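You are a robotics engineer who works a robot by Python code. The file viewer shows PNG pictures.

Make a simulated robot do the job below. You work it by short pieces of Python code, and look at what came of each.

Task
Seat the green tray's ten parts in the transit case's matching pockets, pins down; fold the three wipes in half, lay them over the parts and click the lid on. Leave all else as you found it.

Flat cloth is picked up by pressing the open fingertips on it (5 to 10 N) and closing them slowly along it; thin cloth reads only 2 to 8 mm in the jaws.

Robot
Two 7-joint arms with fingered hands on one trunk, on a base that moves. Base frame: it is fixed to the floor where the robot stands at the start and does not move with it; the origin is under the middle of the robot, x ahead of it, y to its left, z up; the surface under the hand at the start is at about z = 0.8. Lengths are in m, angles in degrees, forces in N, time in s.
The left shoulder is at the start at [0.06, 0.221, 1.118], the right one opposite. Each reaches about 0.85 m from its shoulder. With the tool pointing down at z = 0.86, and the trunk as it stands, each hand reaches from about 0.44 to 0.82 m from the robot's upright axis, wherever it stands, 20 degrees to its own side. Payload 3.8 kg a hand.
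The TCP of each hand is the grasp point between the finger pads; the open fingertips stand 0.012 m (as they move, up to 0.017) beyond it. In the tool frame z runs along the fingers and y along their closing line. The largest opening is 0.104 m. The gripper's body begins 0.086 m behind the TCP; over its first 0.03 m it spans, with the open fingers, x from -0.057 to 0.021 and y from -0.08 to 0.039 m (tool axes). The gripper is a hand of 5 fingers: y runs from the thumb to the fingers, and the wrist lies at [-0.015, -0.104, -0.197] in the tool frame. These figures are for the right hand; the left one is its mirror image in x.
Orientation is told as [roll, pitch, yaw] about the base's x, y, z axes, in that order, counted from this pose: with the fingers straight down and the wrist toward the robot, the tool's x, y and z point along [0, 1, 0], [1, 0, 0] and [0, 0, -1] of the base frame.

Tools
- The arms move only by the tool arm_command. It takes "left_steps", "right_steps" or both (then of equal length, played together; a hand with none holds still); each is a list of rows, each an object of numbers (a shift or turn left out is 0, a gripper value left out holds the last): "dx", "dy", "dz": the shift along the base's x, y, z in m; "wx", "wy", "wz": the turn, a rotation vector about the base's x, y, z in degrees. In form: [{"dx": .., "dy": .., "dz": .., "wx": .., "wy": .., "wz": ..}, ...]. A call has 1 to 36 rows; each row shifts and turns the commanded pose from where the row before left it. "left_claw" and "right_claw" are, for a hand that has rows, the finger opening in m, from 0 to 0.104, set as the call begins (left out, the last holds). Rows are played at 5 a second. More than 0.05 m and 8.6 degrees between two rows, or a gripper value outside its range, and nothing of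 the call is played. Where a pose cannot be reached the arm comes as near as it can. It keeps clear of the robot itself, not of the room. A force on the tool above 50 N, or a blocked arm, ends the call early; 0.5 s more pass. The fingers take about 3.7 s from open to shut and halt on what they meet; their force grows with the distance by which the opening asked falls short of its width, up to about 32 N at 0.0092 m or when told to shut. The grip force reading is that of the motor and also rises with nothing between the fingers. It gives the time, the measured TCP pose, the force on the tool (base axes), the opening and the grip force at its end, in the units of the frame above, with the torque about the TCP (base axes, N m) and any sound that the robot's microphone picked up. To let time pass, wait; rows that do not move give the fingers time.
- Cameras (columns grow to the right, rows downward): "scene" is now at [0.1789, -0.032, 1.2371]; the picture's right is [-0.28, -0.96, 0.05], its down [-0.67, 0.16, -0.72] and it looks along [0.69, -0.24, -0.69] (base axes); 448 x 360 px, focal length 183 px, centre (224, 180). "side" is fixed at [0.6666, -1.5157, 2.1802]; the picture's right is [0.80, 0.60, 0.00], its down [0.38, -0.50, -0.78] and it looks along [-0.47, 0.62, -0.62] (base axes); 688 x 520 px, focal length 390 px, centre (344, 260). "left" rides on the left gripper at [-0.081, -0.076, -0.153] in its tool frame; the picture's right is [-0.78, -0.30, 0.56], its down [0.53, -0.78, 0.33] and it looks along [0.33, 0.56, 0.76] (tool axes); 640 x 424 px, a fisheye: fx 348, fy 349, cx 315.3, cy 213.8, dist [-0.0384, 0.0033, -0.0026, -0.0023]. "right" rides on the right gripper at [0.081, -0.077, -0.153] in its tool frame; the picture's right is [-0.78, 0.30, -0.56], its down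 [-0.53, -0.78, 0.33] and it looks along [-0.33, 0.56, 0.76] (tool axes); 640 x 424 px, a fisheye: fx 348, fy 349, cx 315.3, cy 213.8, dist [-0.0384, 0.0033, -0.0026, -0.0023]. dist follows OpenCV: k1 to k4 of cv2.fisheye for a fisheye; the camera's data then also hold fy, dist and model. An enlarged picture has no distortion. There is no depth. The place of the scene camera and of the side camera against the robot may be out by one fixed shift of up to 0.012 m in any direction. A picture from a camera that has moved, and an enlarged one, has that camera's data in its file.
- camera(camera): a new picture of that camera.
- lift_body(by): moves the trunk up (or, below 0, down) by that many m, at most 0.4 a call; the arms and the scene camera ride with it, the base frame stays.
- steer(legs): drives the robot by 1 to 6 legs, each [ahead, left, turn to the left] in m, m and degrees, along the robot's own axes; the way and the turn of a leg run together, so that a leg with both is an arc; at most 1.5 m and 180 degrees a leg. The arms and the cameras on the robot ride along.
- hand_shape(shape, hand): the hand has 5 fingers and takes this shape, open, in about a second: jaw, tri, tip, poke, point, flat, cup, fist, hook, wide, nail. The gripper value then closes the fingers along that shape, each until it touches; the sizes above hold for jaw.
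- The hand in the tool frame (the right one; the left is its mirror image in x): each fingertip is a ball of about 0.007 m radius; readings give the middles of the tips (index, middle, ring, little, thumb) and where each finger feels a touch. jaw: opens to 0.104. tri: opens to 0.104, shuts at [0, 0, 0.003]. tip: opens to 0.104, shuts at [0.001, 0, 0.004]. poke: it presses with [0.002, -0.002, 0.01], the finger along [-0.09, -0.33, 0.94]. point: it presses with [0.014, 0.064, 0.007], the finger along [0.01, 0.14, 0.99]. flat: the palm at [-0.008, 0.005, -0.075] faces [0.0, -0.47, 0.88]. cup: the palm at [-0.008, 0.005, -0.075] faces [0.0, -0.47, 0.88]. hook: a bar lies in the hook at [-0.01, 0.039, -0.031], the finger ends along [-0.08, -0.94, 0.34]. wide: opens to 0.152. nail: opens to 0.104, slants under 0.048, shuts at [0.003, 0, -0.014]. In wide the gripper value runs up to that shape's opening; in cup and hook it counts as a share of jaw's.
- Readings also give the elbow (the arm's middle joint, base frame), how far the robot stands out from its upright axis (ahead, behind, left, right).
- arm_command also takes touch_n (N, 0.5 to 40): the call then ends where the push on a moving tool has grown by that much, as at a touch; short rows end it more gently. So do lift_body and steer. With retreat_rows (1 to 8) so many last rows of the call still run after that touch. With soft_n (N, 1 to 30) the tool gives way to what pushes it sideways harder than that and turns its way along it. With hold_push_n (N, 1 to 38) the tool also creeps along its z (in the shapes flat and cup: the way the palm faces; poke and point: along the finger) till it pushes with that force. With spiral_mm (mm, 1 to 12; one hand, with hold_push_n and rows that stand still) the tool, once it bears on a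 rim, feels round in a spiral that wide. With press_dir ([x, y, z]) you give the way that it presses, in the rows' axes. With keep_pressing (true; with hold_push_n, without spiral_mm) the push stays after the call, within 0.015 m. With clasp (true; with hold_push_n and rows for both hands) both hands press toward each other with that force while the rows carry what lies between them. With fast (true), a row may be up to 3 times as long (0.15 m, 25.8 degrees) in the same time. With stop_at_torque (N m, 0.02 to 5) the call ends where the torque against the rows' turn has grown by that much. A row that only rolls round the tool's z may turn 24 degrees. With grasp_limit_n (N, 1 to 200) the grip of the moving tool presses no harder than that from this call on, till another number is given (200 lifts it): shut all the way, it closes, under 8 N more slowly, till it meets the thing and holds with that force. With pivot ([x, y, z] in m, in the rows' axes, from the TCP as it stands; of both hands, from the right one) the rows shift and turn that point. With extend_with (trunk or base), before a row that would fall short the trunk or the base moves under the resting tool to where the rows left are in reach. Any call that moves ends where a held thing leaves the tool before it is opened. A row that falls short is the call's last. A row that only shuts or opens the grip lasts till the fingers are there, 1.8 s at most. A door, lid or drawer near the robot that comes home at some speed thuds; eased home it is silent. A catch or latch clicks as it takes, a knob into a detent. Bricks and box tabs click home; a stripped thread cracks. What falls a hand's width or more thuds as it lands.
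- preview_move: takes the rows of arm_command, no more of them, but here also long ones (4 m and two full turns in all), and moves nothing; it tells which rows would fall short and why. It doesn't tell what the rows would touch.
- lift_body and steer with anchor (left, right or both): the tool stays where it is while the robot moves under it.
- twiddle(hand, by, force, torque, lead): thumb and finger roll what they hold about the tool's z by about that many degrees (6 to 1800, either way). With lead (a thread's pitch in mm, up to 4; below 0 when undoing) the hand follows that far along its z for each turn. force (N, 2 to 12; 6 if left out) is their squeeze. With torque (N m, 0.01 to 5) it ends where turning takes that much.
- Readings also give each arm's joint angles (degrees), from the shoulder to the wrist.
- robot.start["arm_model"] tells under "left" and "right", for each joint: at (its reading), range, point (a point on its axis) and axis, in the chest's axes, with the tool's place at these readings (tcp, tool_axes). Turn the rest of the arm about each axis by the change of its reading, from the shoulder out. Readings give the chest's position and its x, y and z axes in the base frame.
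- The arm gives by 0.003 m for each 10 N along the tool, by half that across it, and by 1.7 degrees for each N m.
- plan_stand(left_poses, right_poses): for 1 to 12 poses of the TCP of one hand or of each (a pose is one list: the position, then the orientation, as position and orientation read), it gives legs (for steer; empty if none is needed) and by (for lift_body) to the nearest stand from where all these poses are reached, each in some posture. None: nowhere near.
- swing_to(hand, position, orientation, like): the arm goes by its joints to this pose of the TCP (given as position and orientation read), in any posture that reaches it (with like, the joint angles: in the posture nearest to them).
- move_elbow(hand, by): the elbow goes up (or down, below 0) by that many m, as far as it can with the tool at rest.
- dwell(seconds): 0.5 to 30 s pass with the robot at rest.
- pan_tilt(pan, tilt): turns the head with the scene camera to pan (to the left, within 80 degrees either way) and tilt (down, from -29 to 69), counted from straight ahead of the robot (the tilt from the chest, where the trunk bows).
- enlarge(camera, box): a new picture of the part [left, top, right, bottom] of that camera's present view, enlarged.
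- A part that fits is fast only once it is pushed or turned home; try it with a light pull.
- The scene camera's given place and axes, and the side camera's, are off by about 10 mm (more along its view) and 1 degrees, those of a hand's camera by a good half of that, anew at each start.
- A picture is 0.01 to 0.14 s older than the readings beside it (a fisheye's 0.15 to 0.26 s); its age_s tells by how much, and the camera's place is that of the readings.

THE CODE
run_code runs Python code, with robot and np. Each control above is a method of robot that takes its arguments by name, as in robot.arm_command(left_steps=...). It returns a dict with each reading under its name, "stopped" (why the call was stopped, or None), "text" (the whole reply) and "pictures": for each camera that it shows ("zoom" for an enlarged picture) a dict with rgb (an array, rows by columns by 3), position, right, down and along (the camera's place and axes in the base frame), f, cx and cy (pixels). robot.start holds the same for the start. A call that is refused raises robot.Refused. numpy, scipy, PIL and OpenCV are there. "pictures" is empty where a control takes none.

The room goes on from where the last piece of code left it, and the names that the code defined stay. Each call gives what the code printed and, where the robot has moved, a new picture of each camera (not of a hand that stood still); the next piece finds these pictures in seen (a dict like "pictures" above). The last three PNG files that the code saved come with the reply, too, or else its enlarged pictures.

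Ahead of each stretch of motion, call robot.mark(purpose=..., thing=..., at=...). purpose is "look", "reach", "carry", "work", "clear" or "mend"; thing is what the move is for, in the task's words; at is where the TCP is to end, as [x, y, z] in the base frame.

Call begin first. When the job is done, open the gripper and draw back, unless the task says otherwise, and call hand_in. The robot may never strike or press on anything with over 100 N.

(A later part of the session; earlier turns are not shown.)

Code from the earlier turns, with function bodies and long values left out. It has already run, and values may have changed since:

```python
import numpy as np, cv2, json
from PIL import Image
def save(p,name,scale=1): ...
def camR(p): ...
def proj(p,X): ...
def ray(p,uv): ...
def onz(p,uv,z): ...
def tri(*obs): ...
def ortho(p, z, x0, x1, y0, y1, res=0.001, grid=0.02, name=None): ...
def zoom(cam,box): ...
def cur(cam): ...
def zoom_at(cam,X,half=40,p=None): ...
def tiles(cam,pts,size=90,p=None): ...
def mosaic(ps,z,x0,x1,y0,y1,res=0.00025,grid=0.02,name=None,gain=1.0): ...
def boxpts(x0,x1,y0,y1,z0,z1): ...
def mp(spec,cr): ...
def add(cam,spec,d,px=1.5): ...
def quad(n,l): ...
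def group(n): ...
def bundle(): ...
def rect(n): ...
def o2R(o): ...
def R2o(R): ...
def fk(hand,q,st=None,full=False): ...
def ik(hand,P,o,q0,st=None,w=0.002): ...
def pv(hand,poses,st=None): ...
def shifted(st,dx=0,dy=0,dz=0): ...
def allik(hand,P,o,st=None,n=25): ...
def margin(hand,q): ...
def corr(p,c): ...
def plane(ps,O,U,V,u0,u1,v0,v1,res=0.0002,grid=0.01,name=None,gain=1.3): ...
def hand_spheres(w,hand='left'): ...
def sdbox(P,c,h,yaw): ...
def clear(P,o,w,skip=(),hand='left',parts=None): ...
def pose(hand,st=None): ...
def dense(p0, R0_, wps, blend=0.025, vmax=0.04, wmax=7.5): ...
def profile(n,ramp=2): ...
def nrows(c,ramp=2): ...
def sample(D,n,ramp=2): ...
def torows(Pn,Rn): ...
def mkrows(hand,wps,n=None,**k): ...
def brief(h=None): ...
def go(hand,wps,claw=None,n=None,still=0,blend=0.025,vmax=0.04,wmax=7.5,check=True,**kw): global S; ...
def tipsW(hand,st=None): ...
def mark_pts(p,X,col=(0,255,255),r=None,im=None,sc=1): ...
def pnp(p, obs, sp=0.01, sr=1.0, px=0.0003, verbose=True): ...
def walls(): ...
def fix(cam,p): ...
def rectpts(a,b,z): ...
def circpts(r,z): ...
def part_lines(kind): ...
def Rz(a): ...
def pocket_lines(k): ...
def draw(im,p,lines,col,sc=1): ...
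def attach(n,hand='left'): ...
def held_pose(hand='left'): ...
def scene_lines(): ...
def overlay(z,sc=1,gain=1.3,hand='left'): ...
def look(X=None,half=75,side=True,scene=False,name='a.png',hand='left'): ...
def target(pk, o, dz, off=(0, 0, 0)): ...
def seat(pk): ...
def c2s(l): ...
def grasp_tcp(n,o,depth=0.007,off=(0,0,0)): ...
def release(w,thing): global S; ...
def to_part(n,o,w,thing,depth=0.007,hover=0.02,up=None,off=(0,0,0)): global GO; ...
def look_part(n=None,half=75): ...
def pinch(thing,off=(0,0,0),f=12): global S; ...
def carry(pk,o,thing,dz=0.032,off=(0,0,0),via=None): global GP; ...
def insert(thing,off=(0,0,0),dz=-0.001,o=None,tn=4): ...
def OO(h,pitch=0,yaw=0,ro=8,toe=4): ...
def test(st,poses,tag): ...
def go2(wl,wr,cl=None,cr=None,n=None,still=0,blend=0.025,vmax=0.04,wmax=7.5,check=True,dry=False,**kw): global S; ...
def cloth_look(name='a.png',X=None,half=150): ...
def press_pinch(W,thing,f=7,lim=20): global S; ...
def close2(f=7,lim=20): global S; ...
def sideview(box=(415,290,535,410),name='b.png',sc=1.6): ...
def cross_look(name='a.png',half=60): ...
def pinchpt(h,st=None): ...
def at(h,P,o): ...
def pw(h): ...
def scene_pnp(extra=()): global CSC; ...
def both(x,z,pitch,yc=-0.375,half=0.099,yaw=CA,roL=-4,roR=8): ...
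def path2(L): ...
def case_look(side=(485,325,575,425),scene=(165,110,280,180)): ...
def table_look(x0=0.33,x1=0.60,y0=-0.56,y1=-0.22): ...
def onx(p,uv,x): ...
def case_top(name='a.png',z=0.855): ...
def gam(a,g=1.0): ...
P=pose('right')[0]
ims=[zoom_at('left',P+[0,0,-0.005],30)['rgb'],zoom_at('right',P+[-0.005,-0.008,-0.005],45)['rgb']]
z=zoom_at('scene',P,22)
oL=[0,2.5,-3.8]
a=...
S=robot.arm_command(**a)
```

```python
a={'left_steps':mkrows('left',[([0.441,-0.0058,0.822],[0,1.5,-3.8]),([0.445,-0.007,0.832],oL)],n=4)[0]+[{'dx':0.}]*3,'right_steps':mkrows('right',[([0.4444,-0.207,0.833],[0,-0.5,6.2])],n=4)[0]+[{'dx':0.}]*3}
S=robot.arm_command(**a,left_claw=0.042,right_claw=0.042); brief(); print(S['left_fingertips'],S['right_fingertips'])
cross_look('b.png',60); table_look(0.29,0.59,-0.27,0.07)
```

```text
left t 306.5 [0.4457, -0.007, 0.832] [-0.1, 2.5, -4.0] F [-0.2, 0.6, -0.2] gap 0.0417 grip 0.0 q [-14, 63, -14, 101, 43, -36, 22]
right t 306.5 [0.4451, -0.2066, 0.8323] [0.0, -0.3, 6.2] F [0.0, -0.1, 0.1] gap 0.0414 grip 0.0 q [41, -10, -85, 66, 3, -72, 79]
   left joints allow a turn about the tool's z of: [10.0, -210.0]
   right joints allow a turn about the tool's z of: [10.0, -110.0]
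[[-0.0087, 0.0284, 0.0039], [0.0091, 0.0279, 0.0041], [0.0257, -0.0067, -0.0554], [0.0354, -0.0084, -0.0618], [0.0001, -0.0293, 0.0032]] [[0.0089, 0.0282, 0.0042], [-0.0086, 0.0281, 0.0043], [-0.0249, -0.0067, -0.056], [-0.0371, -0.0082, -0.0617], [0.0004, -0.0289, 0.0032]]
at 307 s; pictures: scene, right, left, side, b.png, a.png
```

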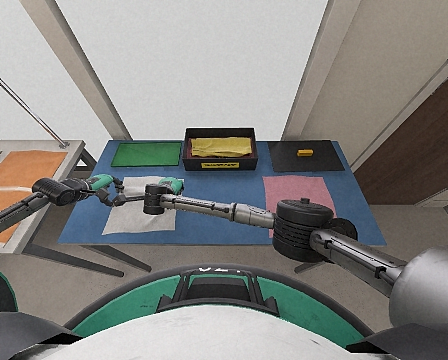

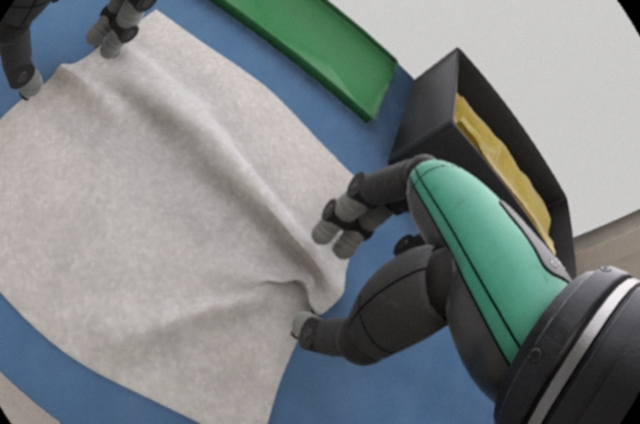

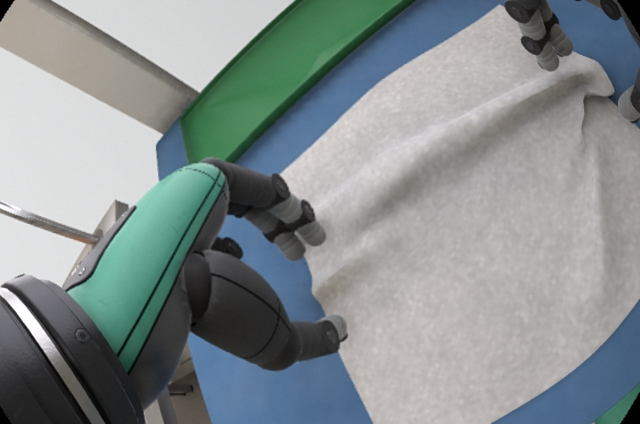

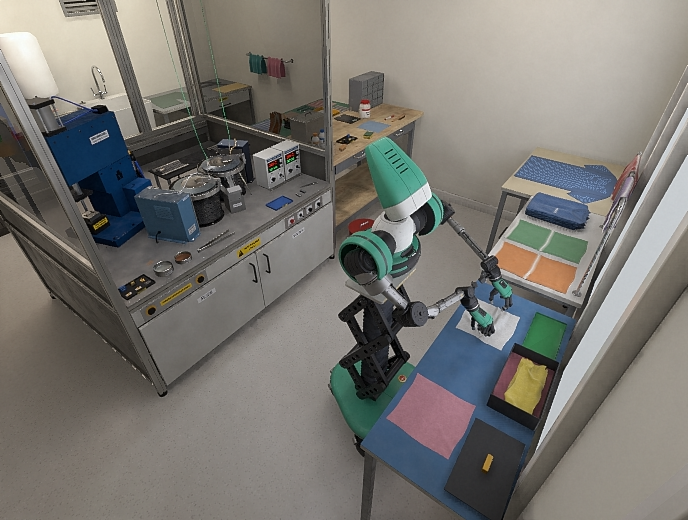

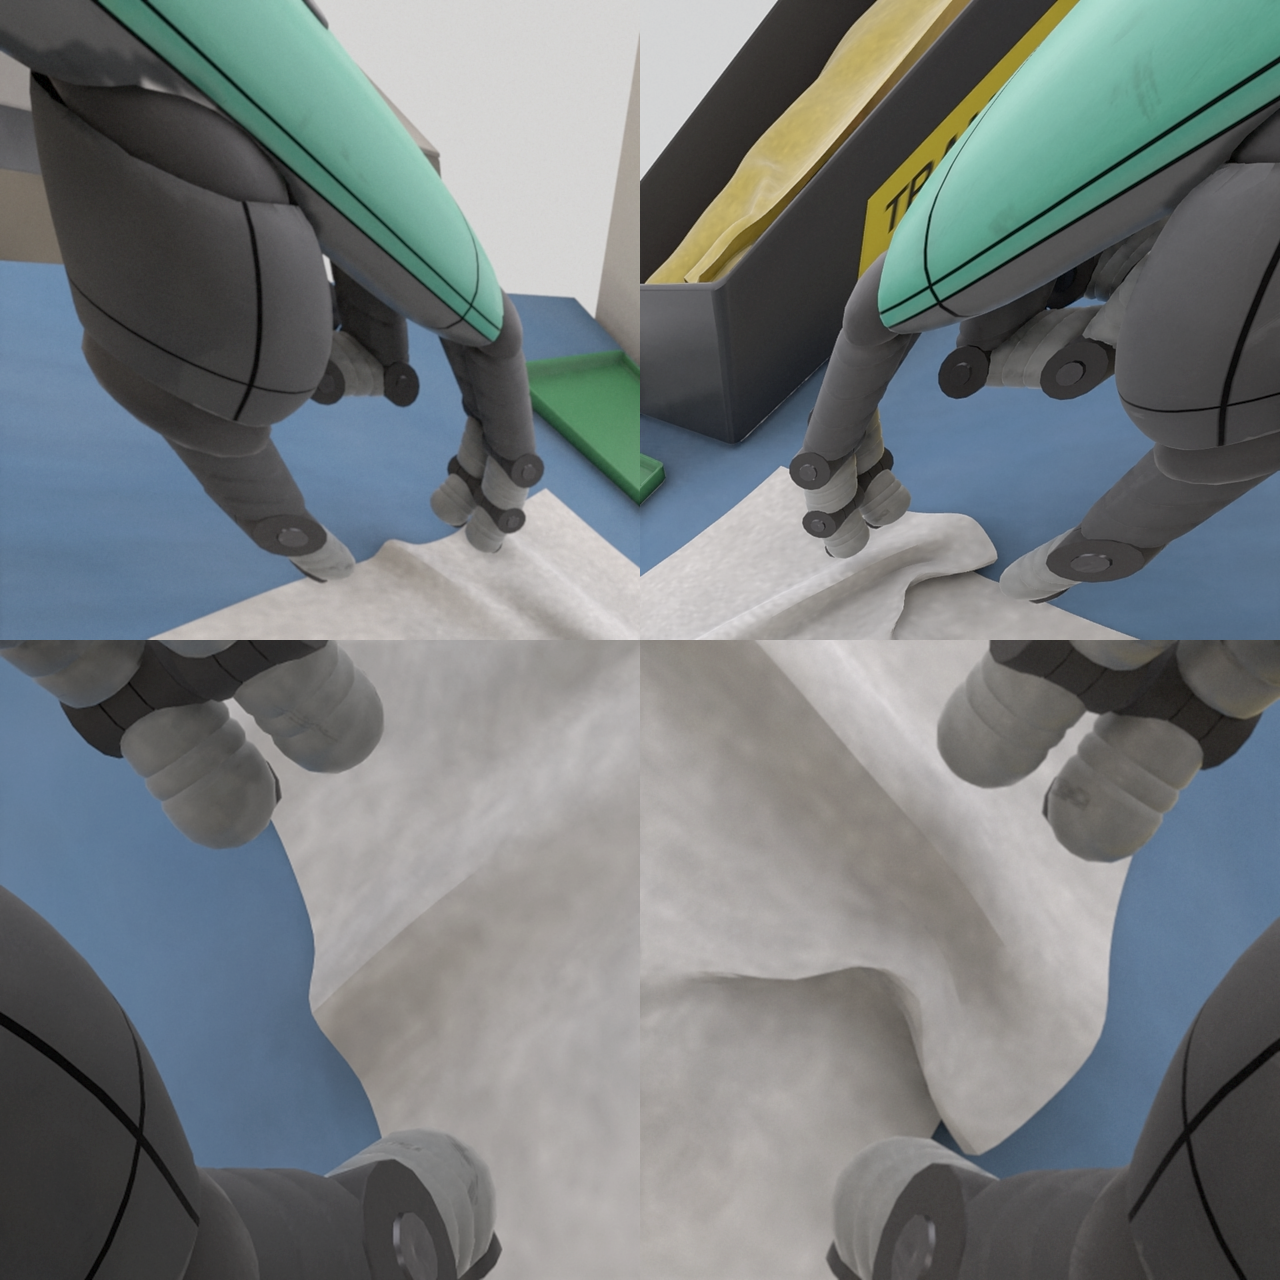

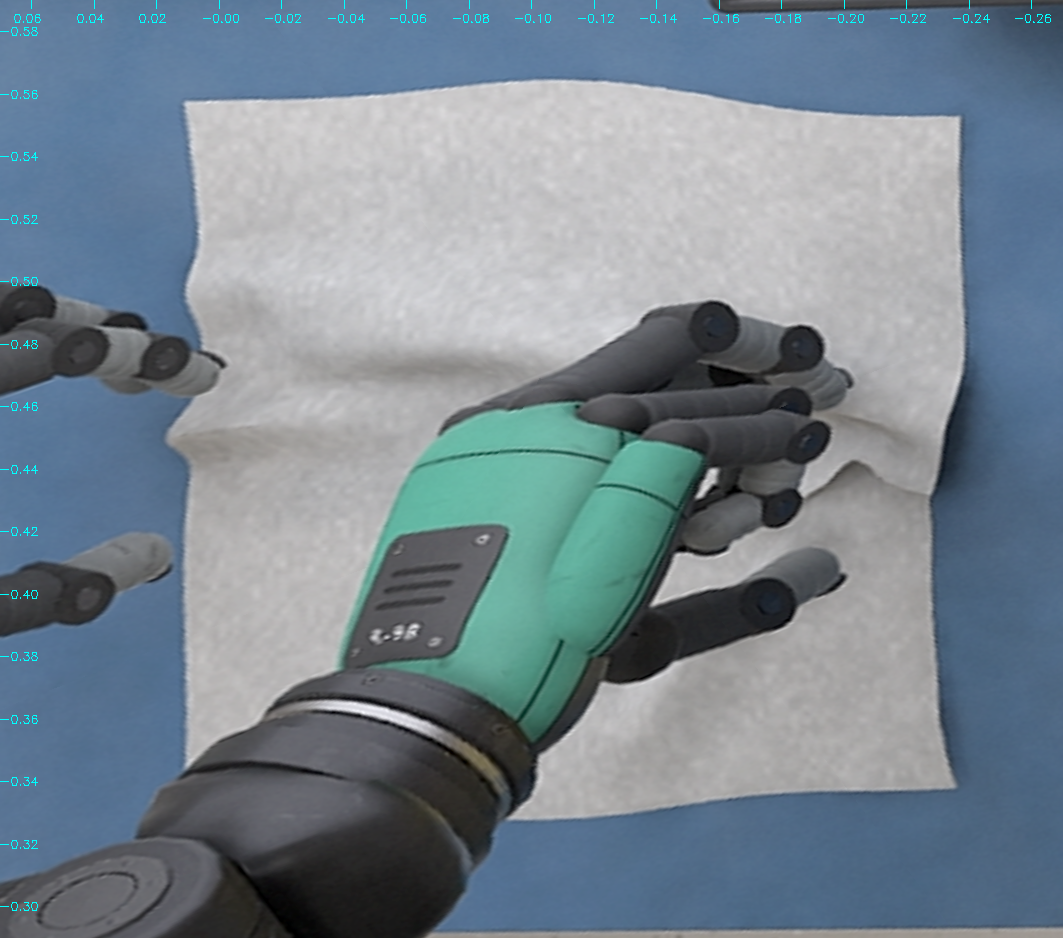

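```python
PR=pose('right')[0]; PL=pose('left')[0]
zLR=fix('left',zoom_at('left',PR,60)); zRR=fix('right',zoom_at('right',PR,60)); zRL=fix('right',zoom_at('right',PL,60)); zLL=fix('left',zoom_at('left',PL,60))
sd=fix('side',cur('side'))
def sobs(x,y): return (sd,proj(sd,np.array([x,y,0.804])))
print('apex edge',tri((zLR,(990-640,565)),(zRR,(975-640,1153-640)),sobs(0.432,-0.2285)))
print('kink',tri((zLR,(915-640,578)),(zRR,(885-640,968-640)),sobs(0.4425,-0.203)))
print('2nd ridge edge',tri((zLR,(972-640,515)),(zRR,(1105-640,1025-640))))
print('left ridge edge',tri((zRL,(388,541)),(zLL,(311,1010-640)),sobs(0.4495,0.0165)))
T=[fix('scene',p) for p in tiles('scene',boxpts(0.29,0.59,-0.27,0.07,0.8,0.81),60)]
mosaic(T,0.803,0.29,0.59,-0.27,0.07,0.00032,0.02,'a.png',gain=1.0)
z=zoom_at('side',[0.445,-0.225,0.81],14); save(z,'b.png',1.5)
```

```text
apex edge (array([ 0.431 , -0.2287,  0.8035]), array([0.0011, 0.0019, 0.001 ]))
kink (array([ 0.4423, -0.2074,  0.8081]), array([0.0027, 0.003 , 0.0009]))
2nd ridge edge (array([ 0.4469, -0.2312,  0.8185]), array([0.0012, 0.0012]))
left ridge edge (array([0.45  , 0.0103, 0.8085]), array([0.0014, 0.0012, 0.0007]))
at 307 s; pictures: a.png, b.png
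```

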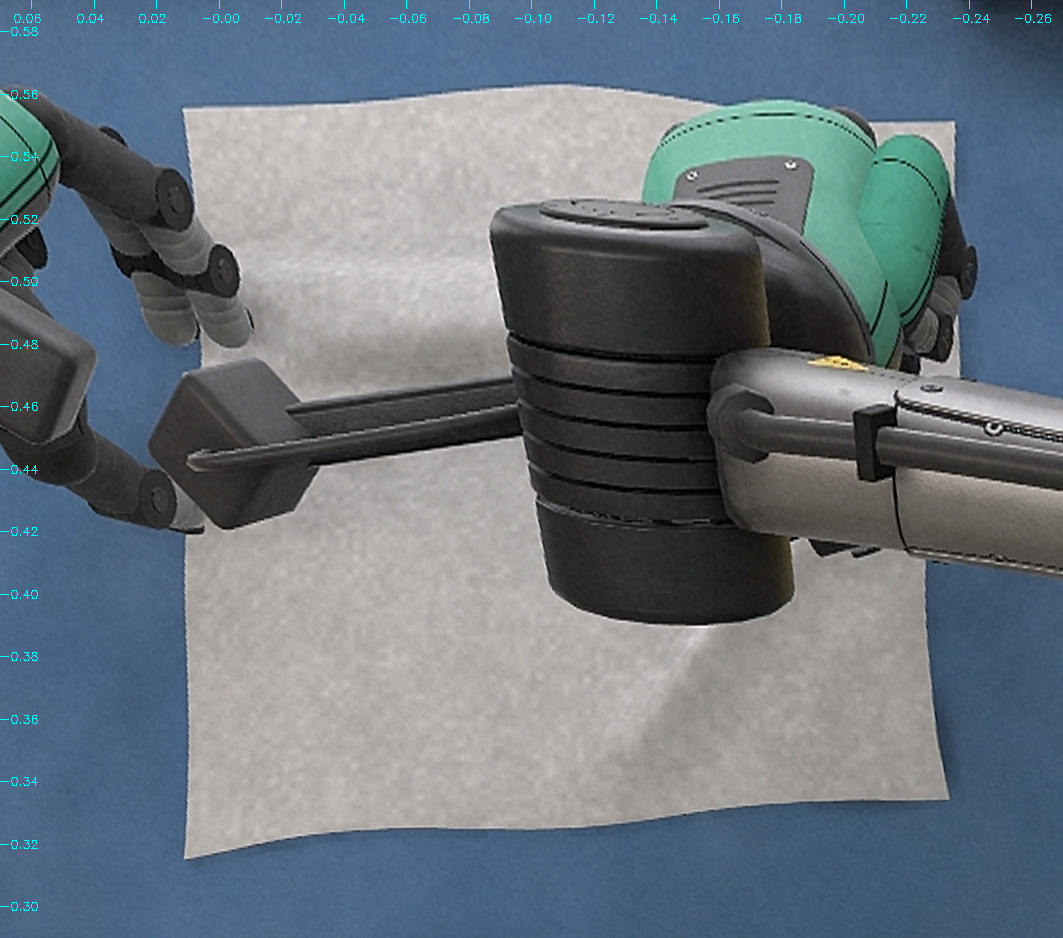

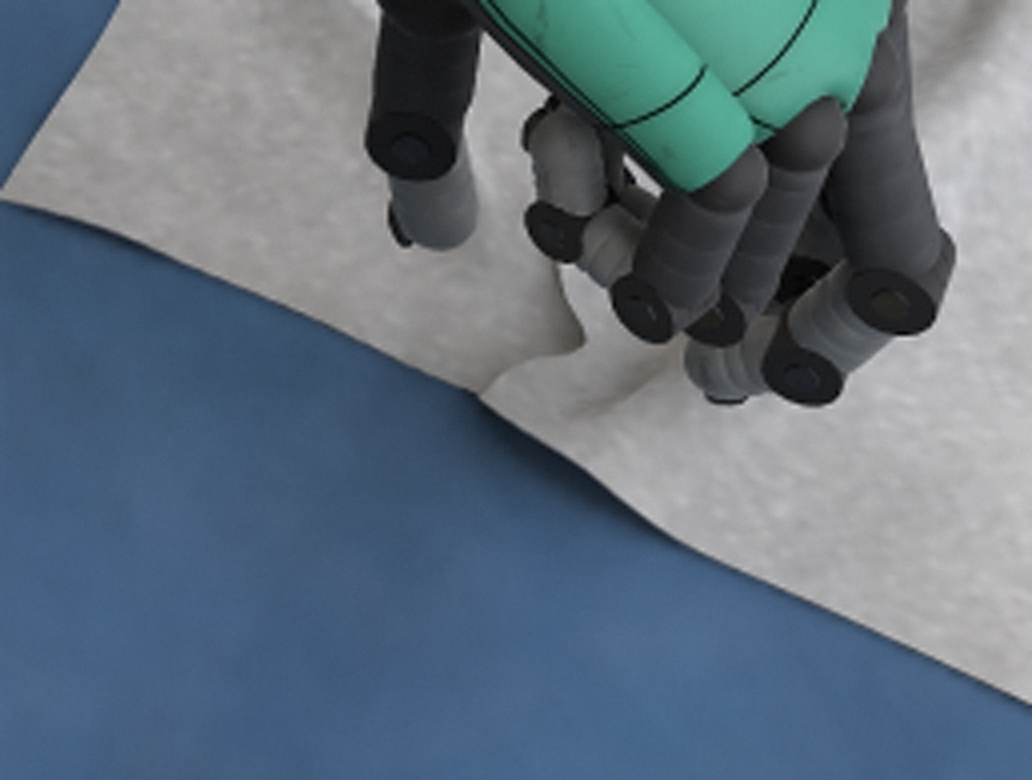

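```python
robot.mark(purpose='mend',thing='white wipe: smooth out the pleat at its right edge',at=[0.447,-0.208,0.814])
oR=[0,-0.8,6.2]
rows=mkrows('right',[([0.447,-0.208,0.816],oR)],n=3)[0]+[{'dx':0.}]*3
S=robot.arm_command(right_steps=rows,hold_push_n=5,press_dir=[0,0,-1]); brief('right'); print(S['right_ft_torque'])
S=robot.arm_command(right_steps=[{'dx':0.}]*7,right_claw=0.074,hold_push_n=4,press_dir=[0,0,-1]); brief('right'); print(S['right_ft_torque'],S['right_fingertips'])
cross_look('b.png',70); table_look(0.29,0.59,-0.27,0.07)
```

```text
right t 308.0 [0.4474, -0.2077, 0.813] [0.1, -0.6, 6.3] F [0.0, 0.0, 4.8] gap 0.0423 grip 0.0 q [40, -10, -85, 62, 1, -69, 80]
   right joints allow a turn about the tool's z of: [10.0, -70.0]
[0.0, 0.16, -0.01]
right t 310.4 [0.4464, -0.208, 0.8128] [0.0, -0.6, 6.2] F [-1.3, 0.1, 3.2] gap 0.0498 grip 0.7 q [40, -10, -85, 62, 1, -69, 80]
   right joints allow a turn about the tool's z of: [10.0, -70.0]
[-0.02, 0.17, -0.02] [[0.0089, 0.0321, 0.0047], [-0.0091, 0.0293, 0.0031], [-0.0249, -0.0065, -0.0606], [-0.0368, -0.0068, -0.0659], [0.0005, -0.0348, 0.0024]]
at 310 s; pictures: scene, right, side, b.png, a.png
```

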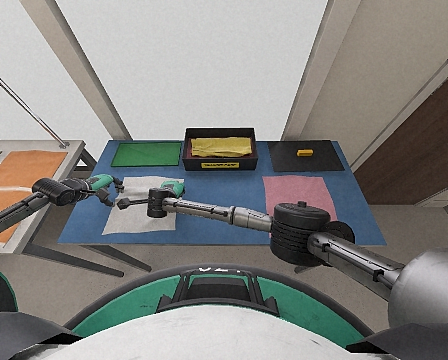

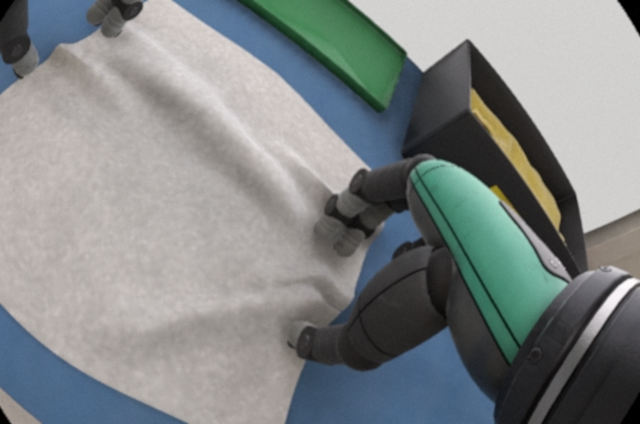

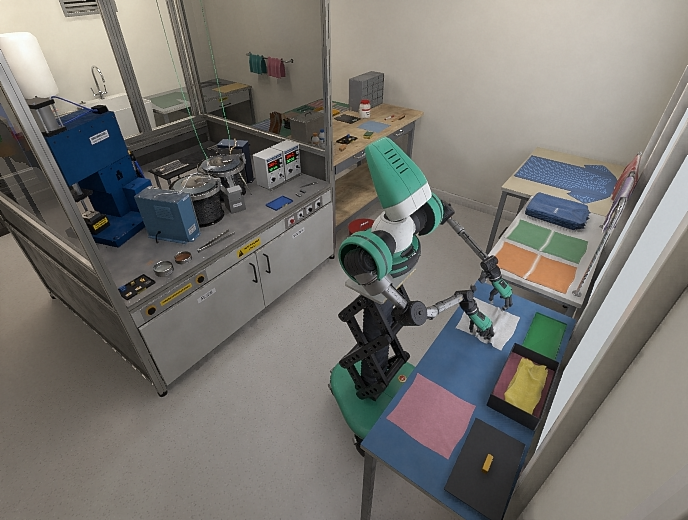

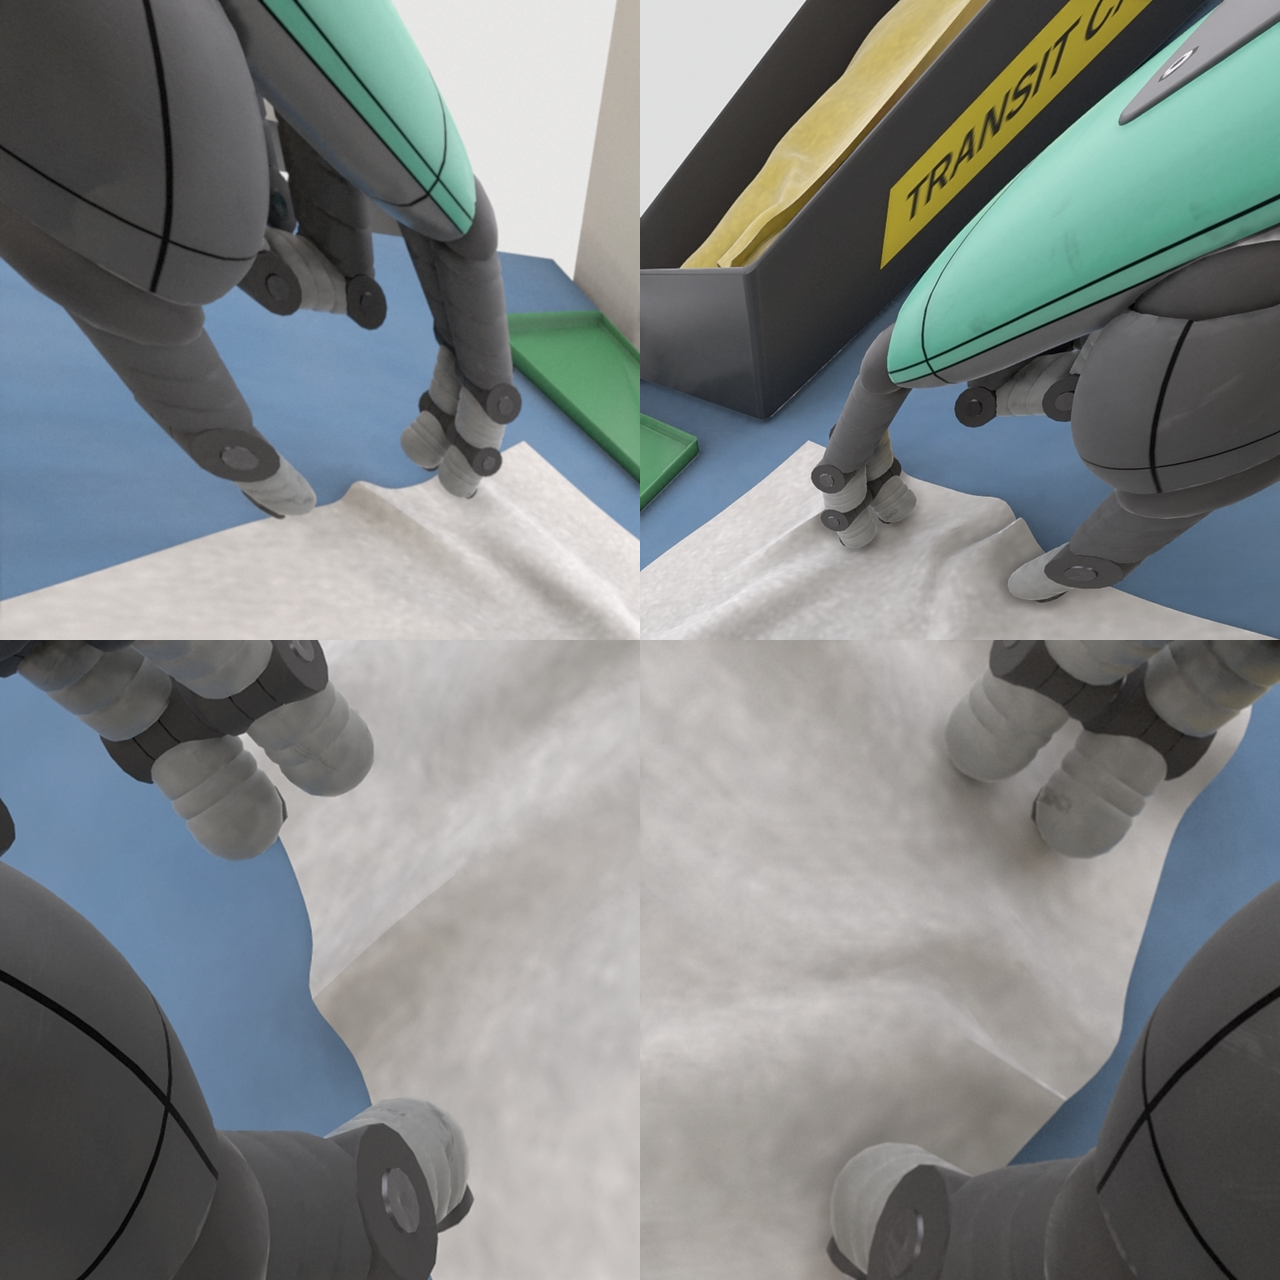

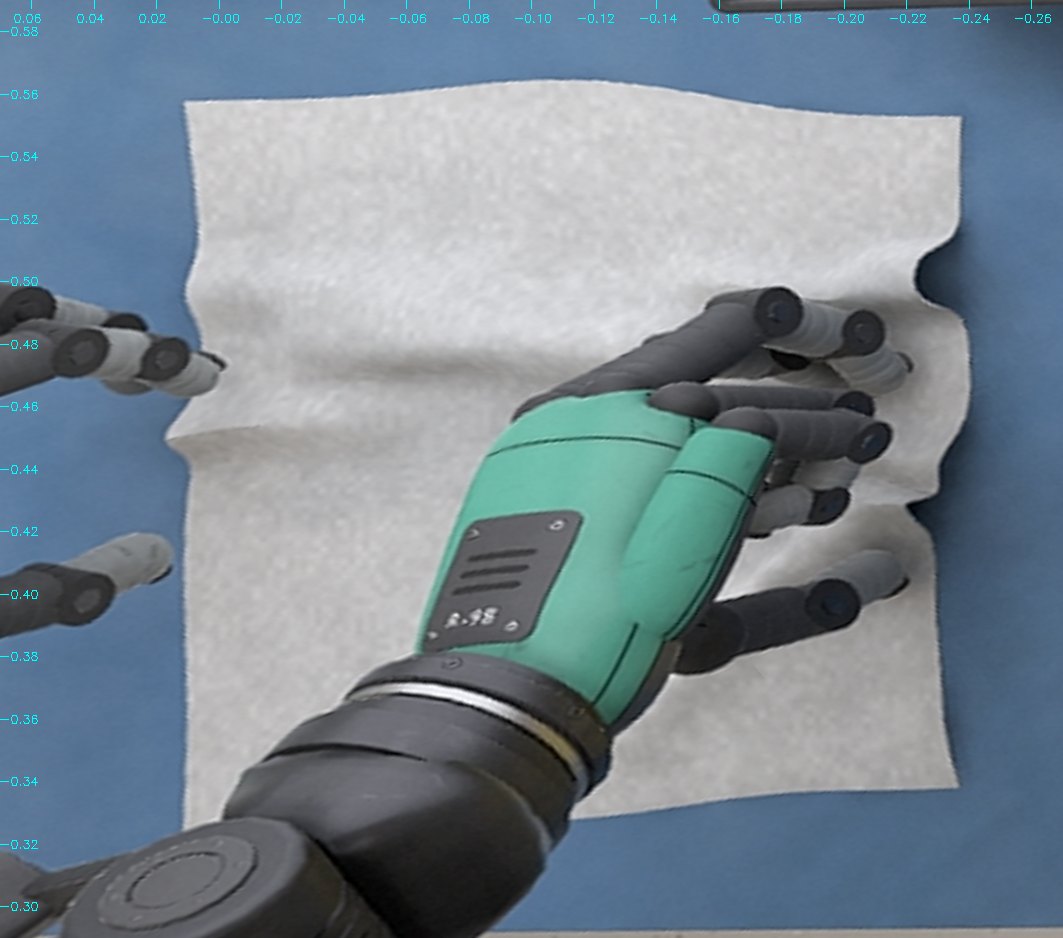

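```python
robot.mark(purpose='work',thing='pinch up the white wipe along its middle line',at=[0.4395,-0.013,0.813])
oL=[0,2.0,-5.5]; oR=[0,0.8,7.5]
go2([([0.441,-0.012,0.825],oL)],[([0.4465,-0.208,0.821],oR),([0.4485,-0.208,0.824],oR)],cr=0.043,n=5)
a={'left_steps':mkrows('left',[([0.4395,-0.013,0.8145],oL)],n=3)[0]+[{'dx':0.}]*4,'right_steps':mkrows('right',[([0.449,-0.208,0.8145],oR)],n=3)[0]+[{'dx':0.}]*4}
print(S['left_ft_torque'],S['right_ft_torque'])
S=robot.arm_command(**a,hold_push_n=8,press_dir=[0,0,-1]); brief(); print(S['left_ft_torque'],S['right_ft_torque'],S['left_fingertips'],S['right_fingertips'])
cross_look('b.png',60); table_look(0.29,0.59,-0.27,0.07)
```

```text
left t 311.4 [0.4423, -0.0105, 0.8259] [-0.1, 2.3, -4.8] F [-0.2, 0.4, -0.3] gap 0.0417 grip 0.1 q [-15, 63, -14, 101, 43, -34, 21]
right t 311.4 [0.4476, -0.2079, 0.8198] [0.1, 0.1, 7.1] F [0.0, 0.1, -0.1] gap 0.0361 grip 0.2 q [42, -10, -87, 64, 4, -69, 80]
STOPPED stopped in row 4 (right hand): the held thing left the tool; the commanded pose is now the measured one
   left joints allow a turn about the tool's z of: [10.0, -220.0]
   right joints allow a turn about the tool's z of: [10.0, -70.0]
   stopped in row 4 (right hand): the held thing left the tool; the commanded pose is now the measured one
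[-0.08, -0.08, 0.0] [0.0, 0.02, -0.01]
left t 313.4 [0.4411, -0.0128, 0.8117] [0.0, 1.1, -5.1] F [-0.5, 3.0, 8.2] gap 0.042 grip 0.0 q [-14, 60, -15, 99, 41, -32, 20]
right t 313.4 [0.4493, -0.2086, 0.813] [0.0, 0.2, 7.6] F [-0.6, -2.3, 7.3] gap 0.0428 grip 0.2 q [42, -10, -86, 62, 4, -68, 79]
   left joints allow a turn about the tool's z of: [10.0, -210.0]
   right joints allow a turn about the tool's z of: [10.0, -60.0]
[-0.14, -0.26, 0.04] [-0.03, -0.1, -0.09] [[-0.0087, 0.0284, 0.0039], [0.0085, 0.028, 0.0044], [0.0257, -0.0067, -0.0554], [0.0354, -0.0084, -0.0618], [0.0001, -0.0293, 0.0032]] [[0.0082, 0.0288, 0.0032], [-0.0081, 0.0288, 0.0041], [-0.0245, -0.007, -0.0555], [-0.0363, -0.0083, -0.0603], [0.0006, -0.029, 0.0032]]
at 314 s; pictures: scene, right, left, side, b.png, a.png
```

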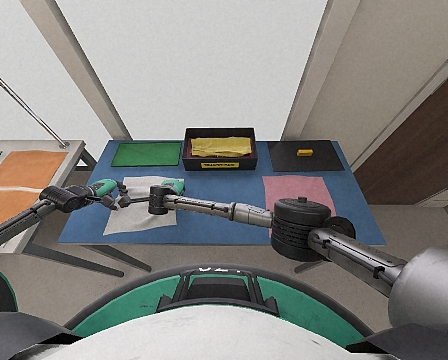

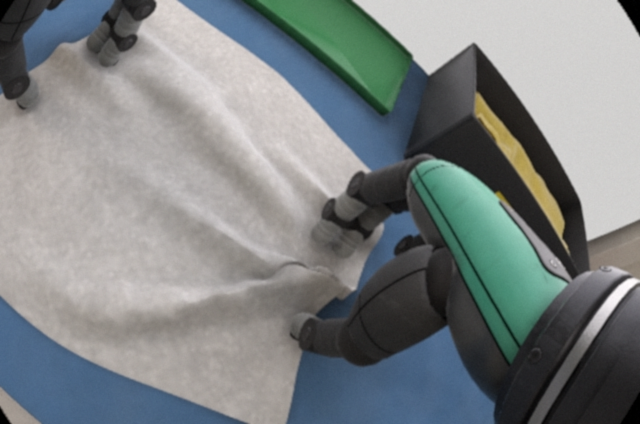

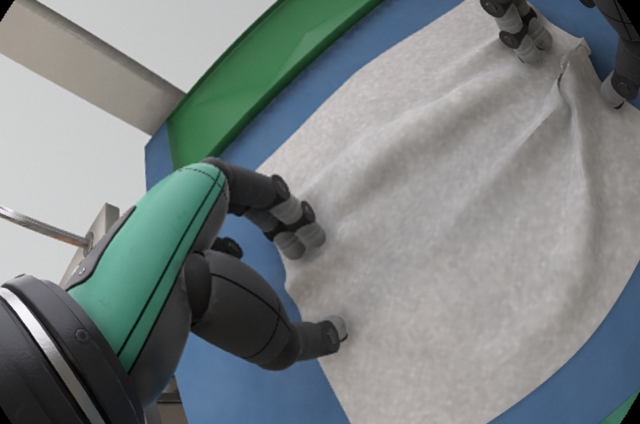

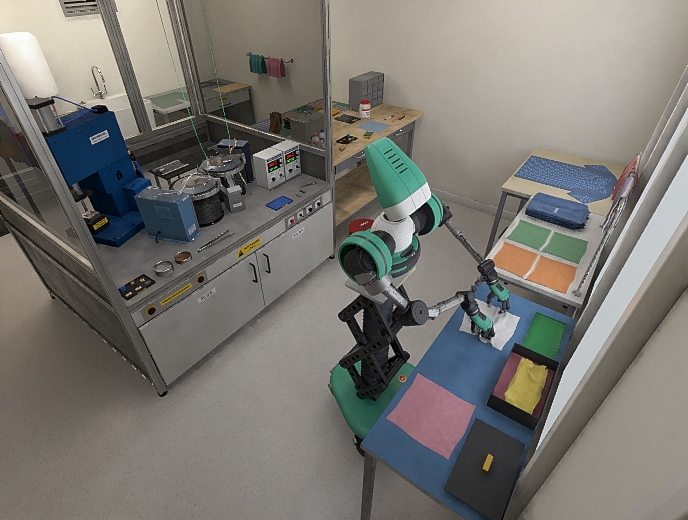

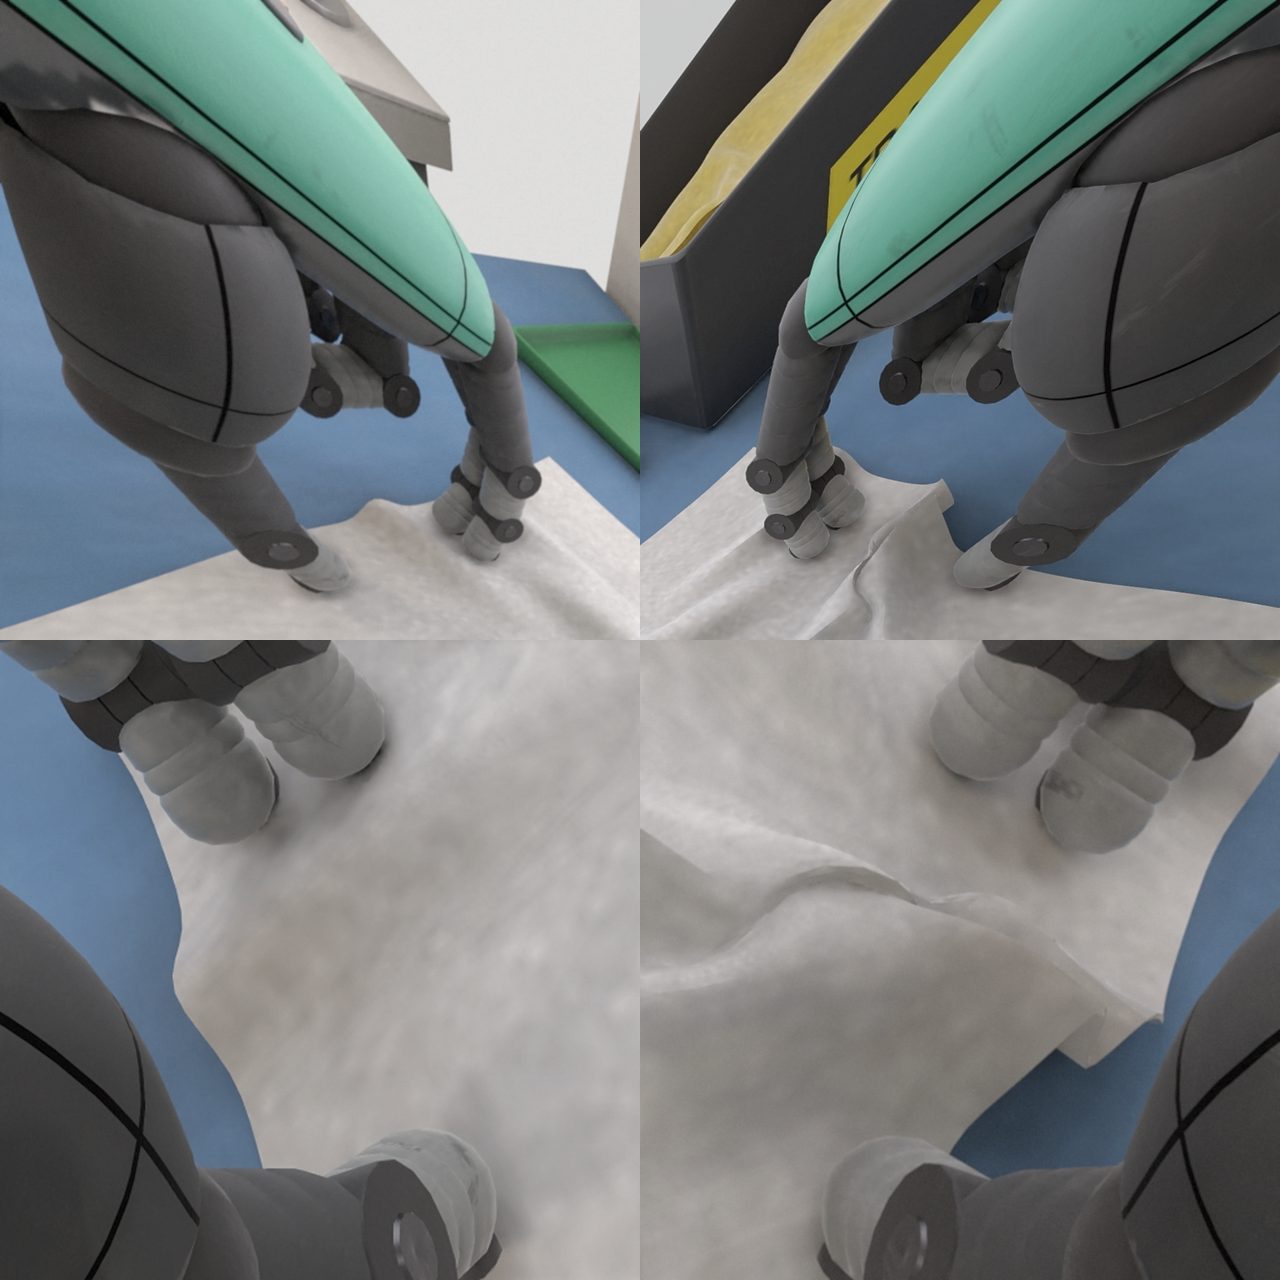

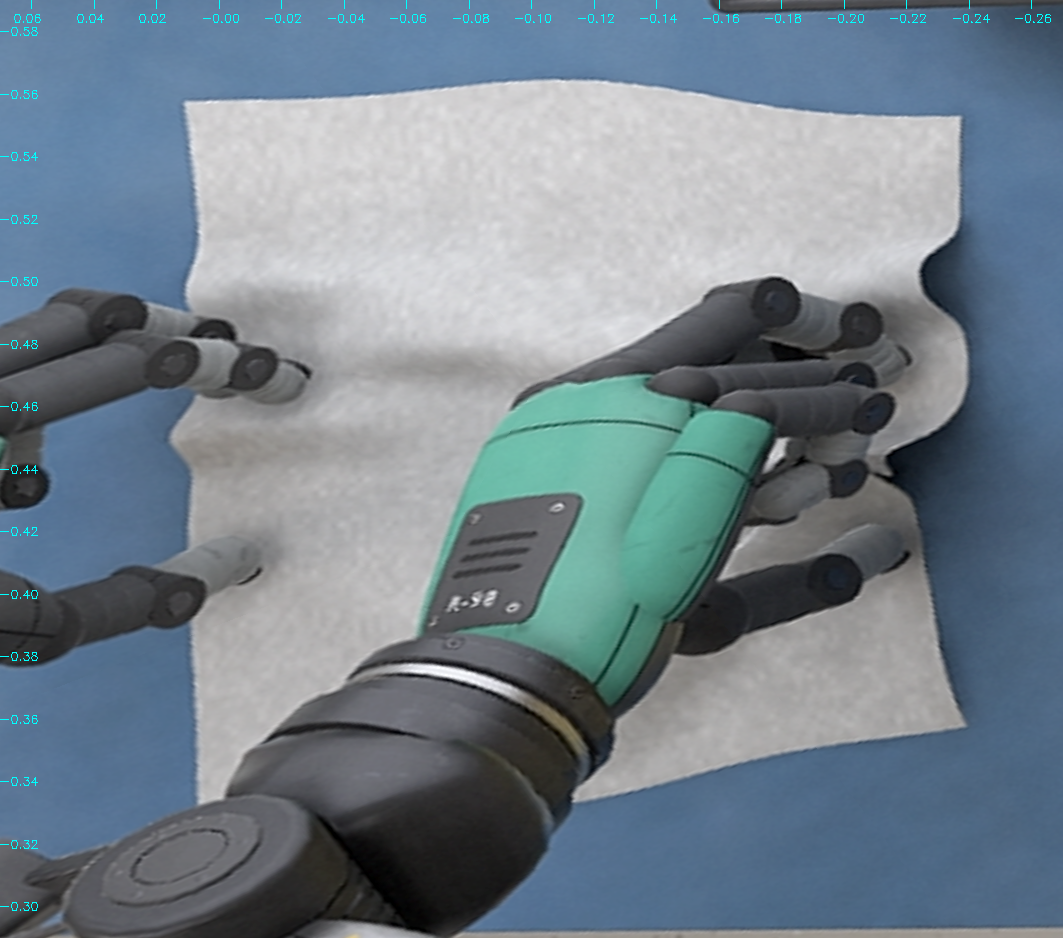

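```python
S=robot.arm_command(left_steps=[{'wy':-0.4}]+[{'dx':0.}]*10,right_steps=[{'wy':3.0,'dz':0.001}]+[{'dx':0.}]*10,left_claw=0.0,right_claw=0.0,hold_push_n=7,press_dir=[0,0,-1],grasp_limit_n=24); brief(); print(S['left_ft_torque'],S['right_ft_torque'],S['left_fingertips'],S['right_fingertips'])
cross_look('b.png',55); table_look(0.29,0.59,-0.27,0.07)
```

```text
left t 316.2 [0.4428, -0.0132, 0.811] [0.1, 0.9, -5.7] F [3.2, 1.1, 5.4] gap 0.0098 grip 23.6 q [-14, 60, -15, 99, 41, -32, 20]
right t 316.2 [0.4501, -0.2071, 0.8138] [0.5, 3.5, 7.7] F [0.7, 0.1, 6.0] gap 0.0034 grip 24.0 q [42, -11, -85, 60, 8, -68, 76]
   left joints allow a turn about the tool's z of: [10.0, -210.0]
   right joints allow a turn about the tool's z of: [10.0, -90.0]
[-0.15, -0.21, 0.03] [-0.06, -0.01, -0.02] [[-0.0096, 0.0234, 0.0042], [0.0088, 0.0149, 0.0036], [0.0246, -0.007, -0.0563], [0.0356, -0.0077, -0.0632], [-0.001, 0.0026, 0.0015]] [[0.008, 0.0179, 0.0015], [-0.0083, 0.004, 0.005], [-0.0253, -0.0076, -0.0603], [-0.0356, -0.0071, -0.0657], [0.0047, -0.0014, 0.0023]]
at 317 s; pictures: scene, right, left, side, b.png, a.png
```

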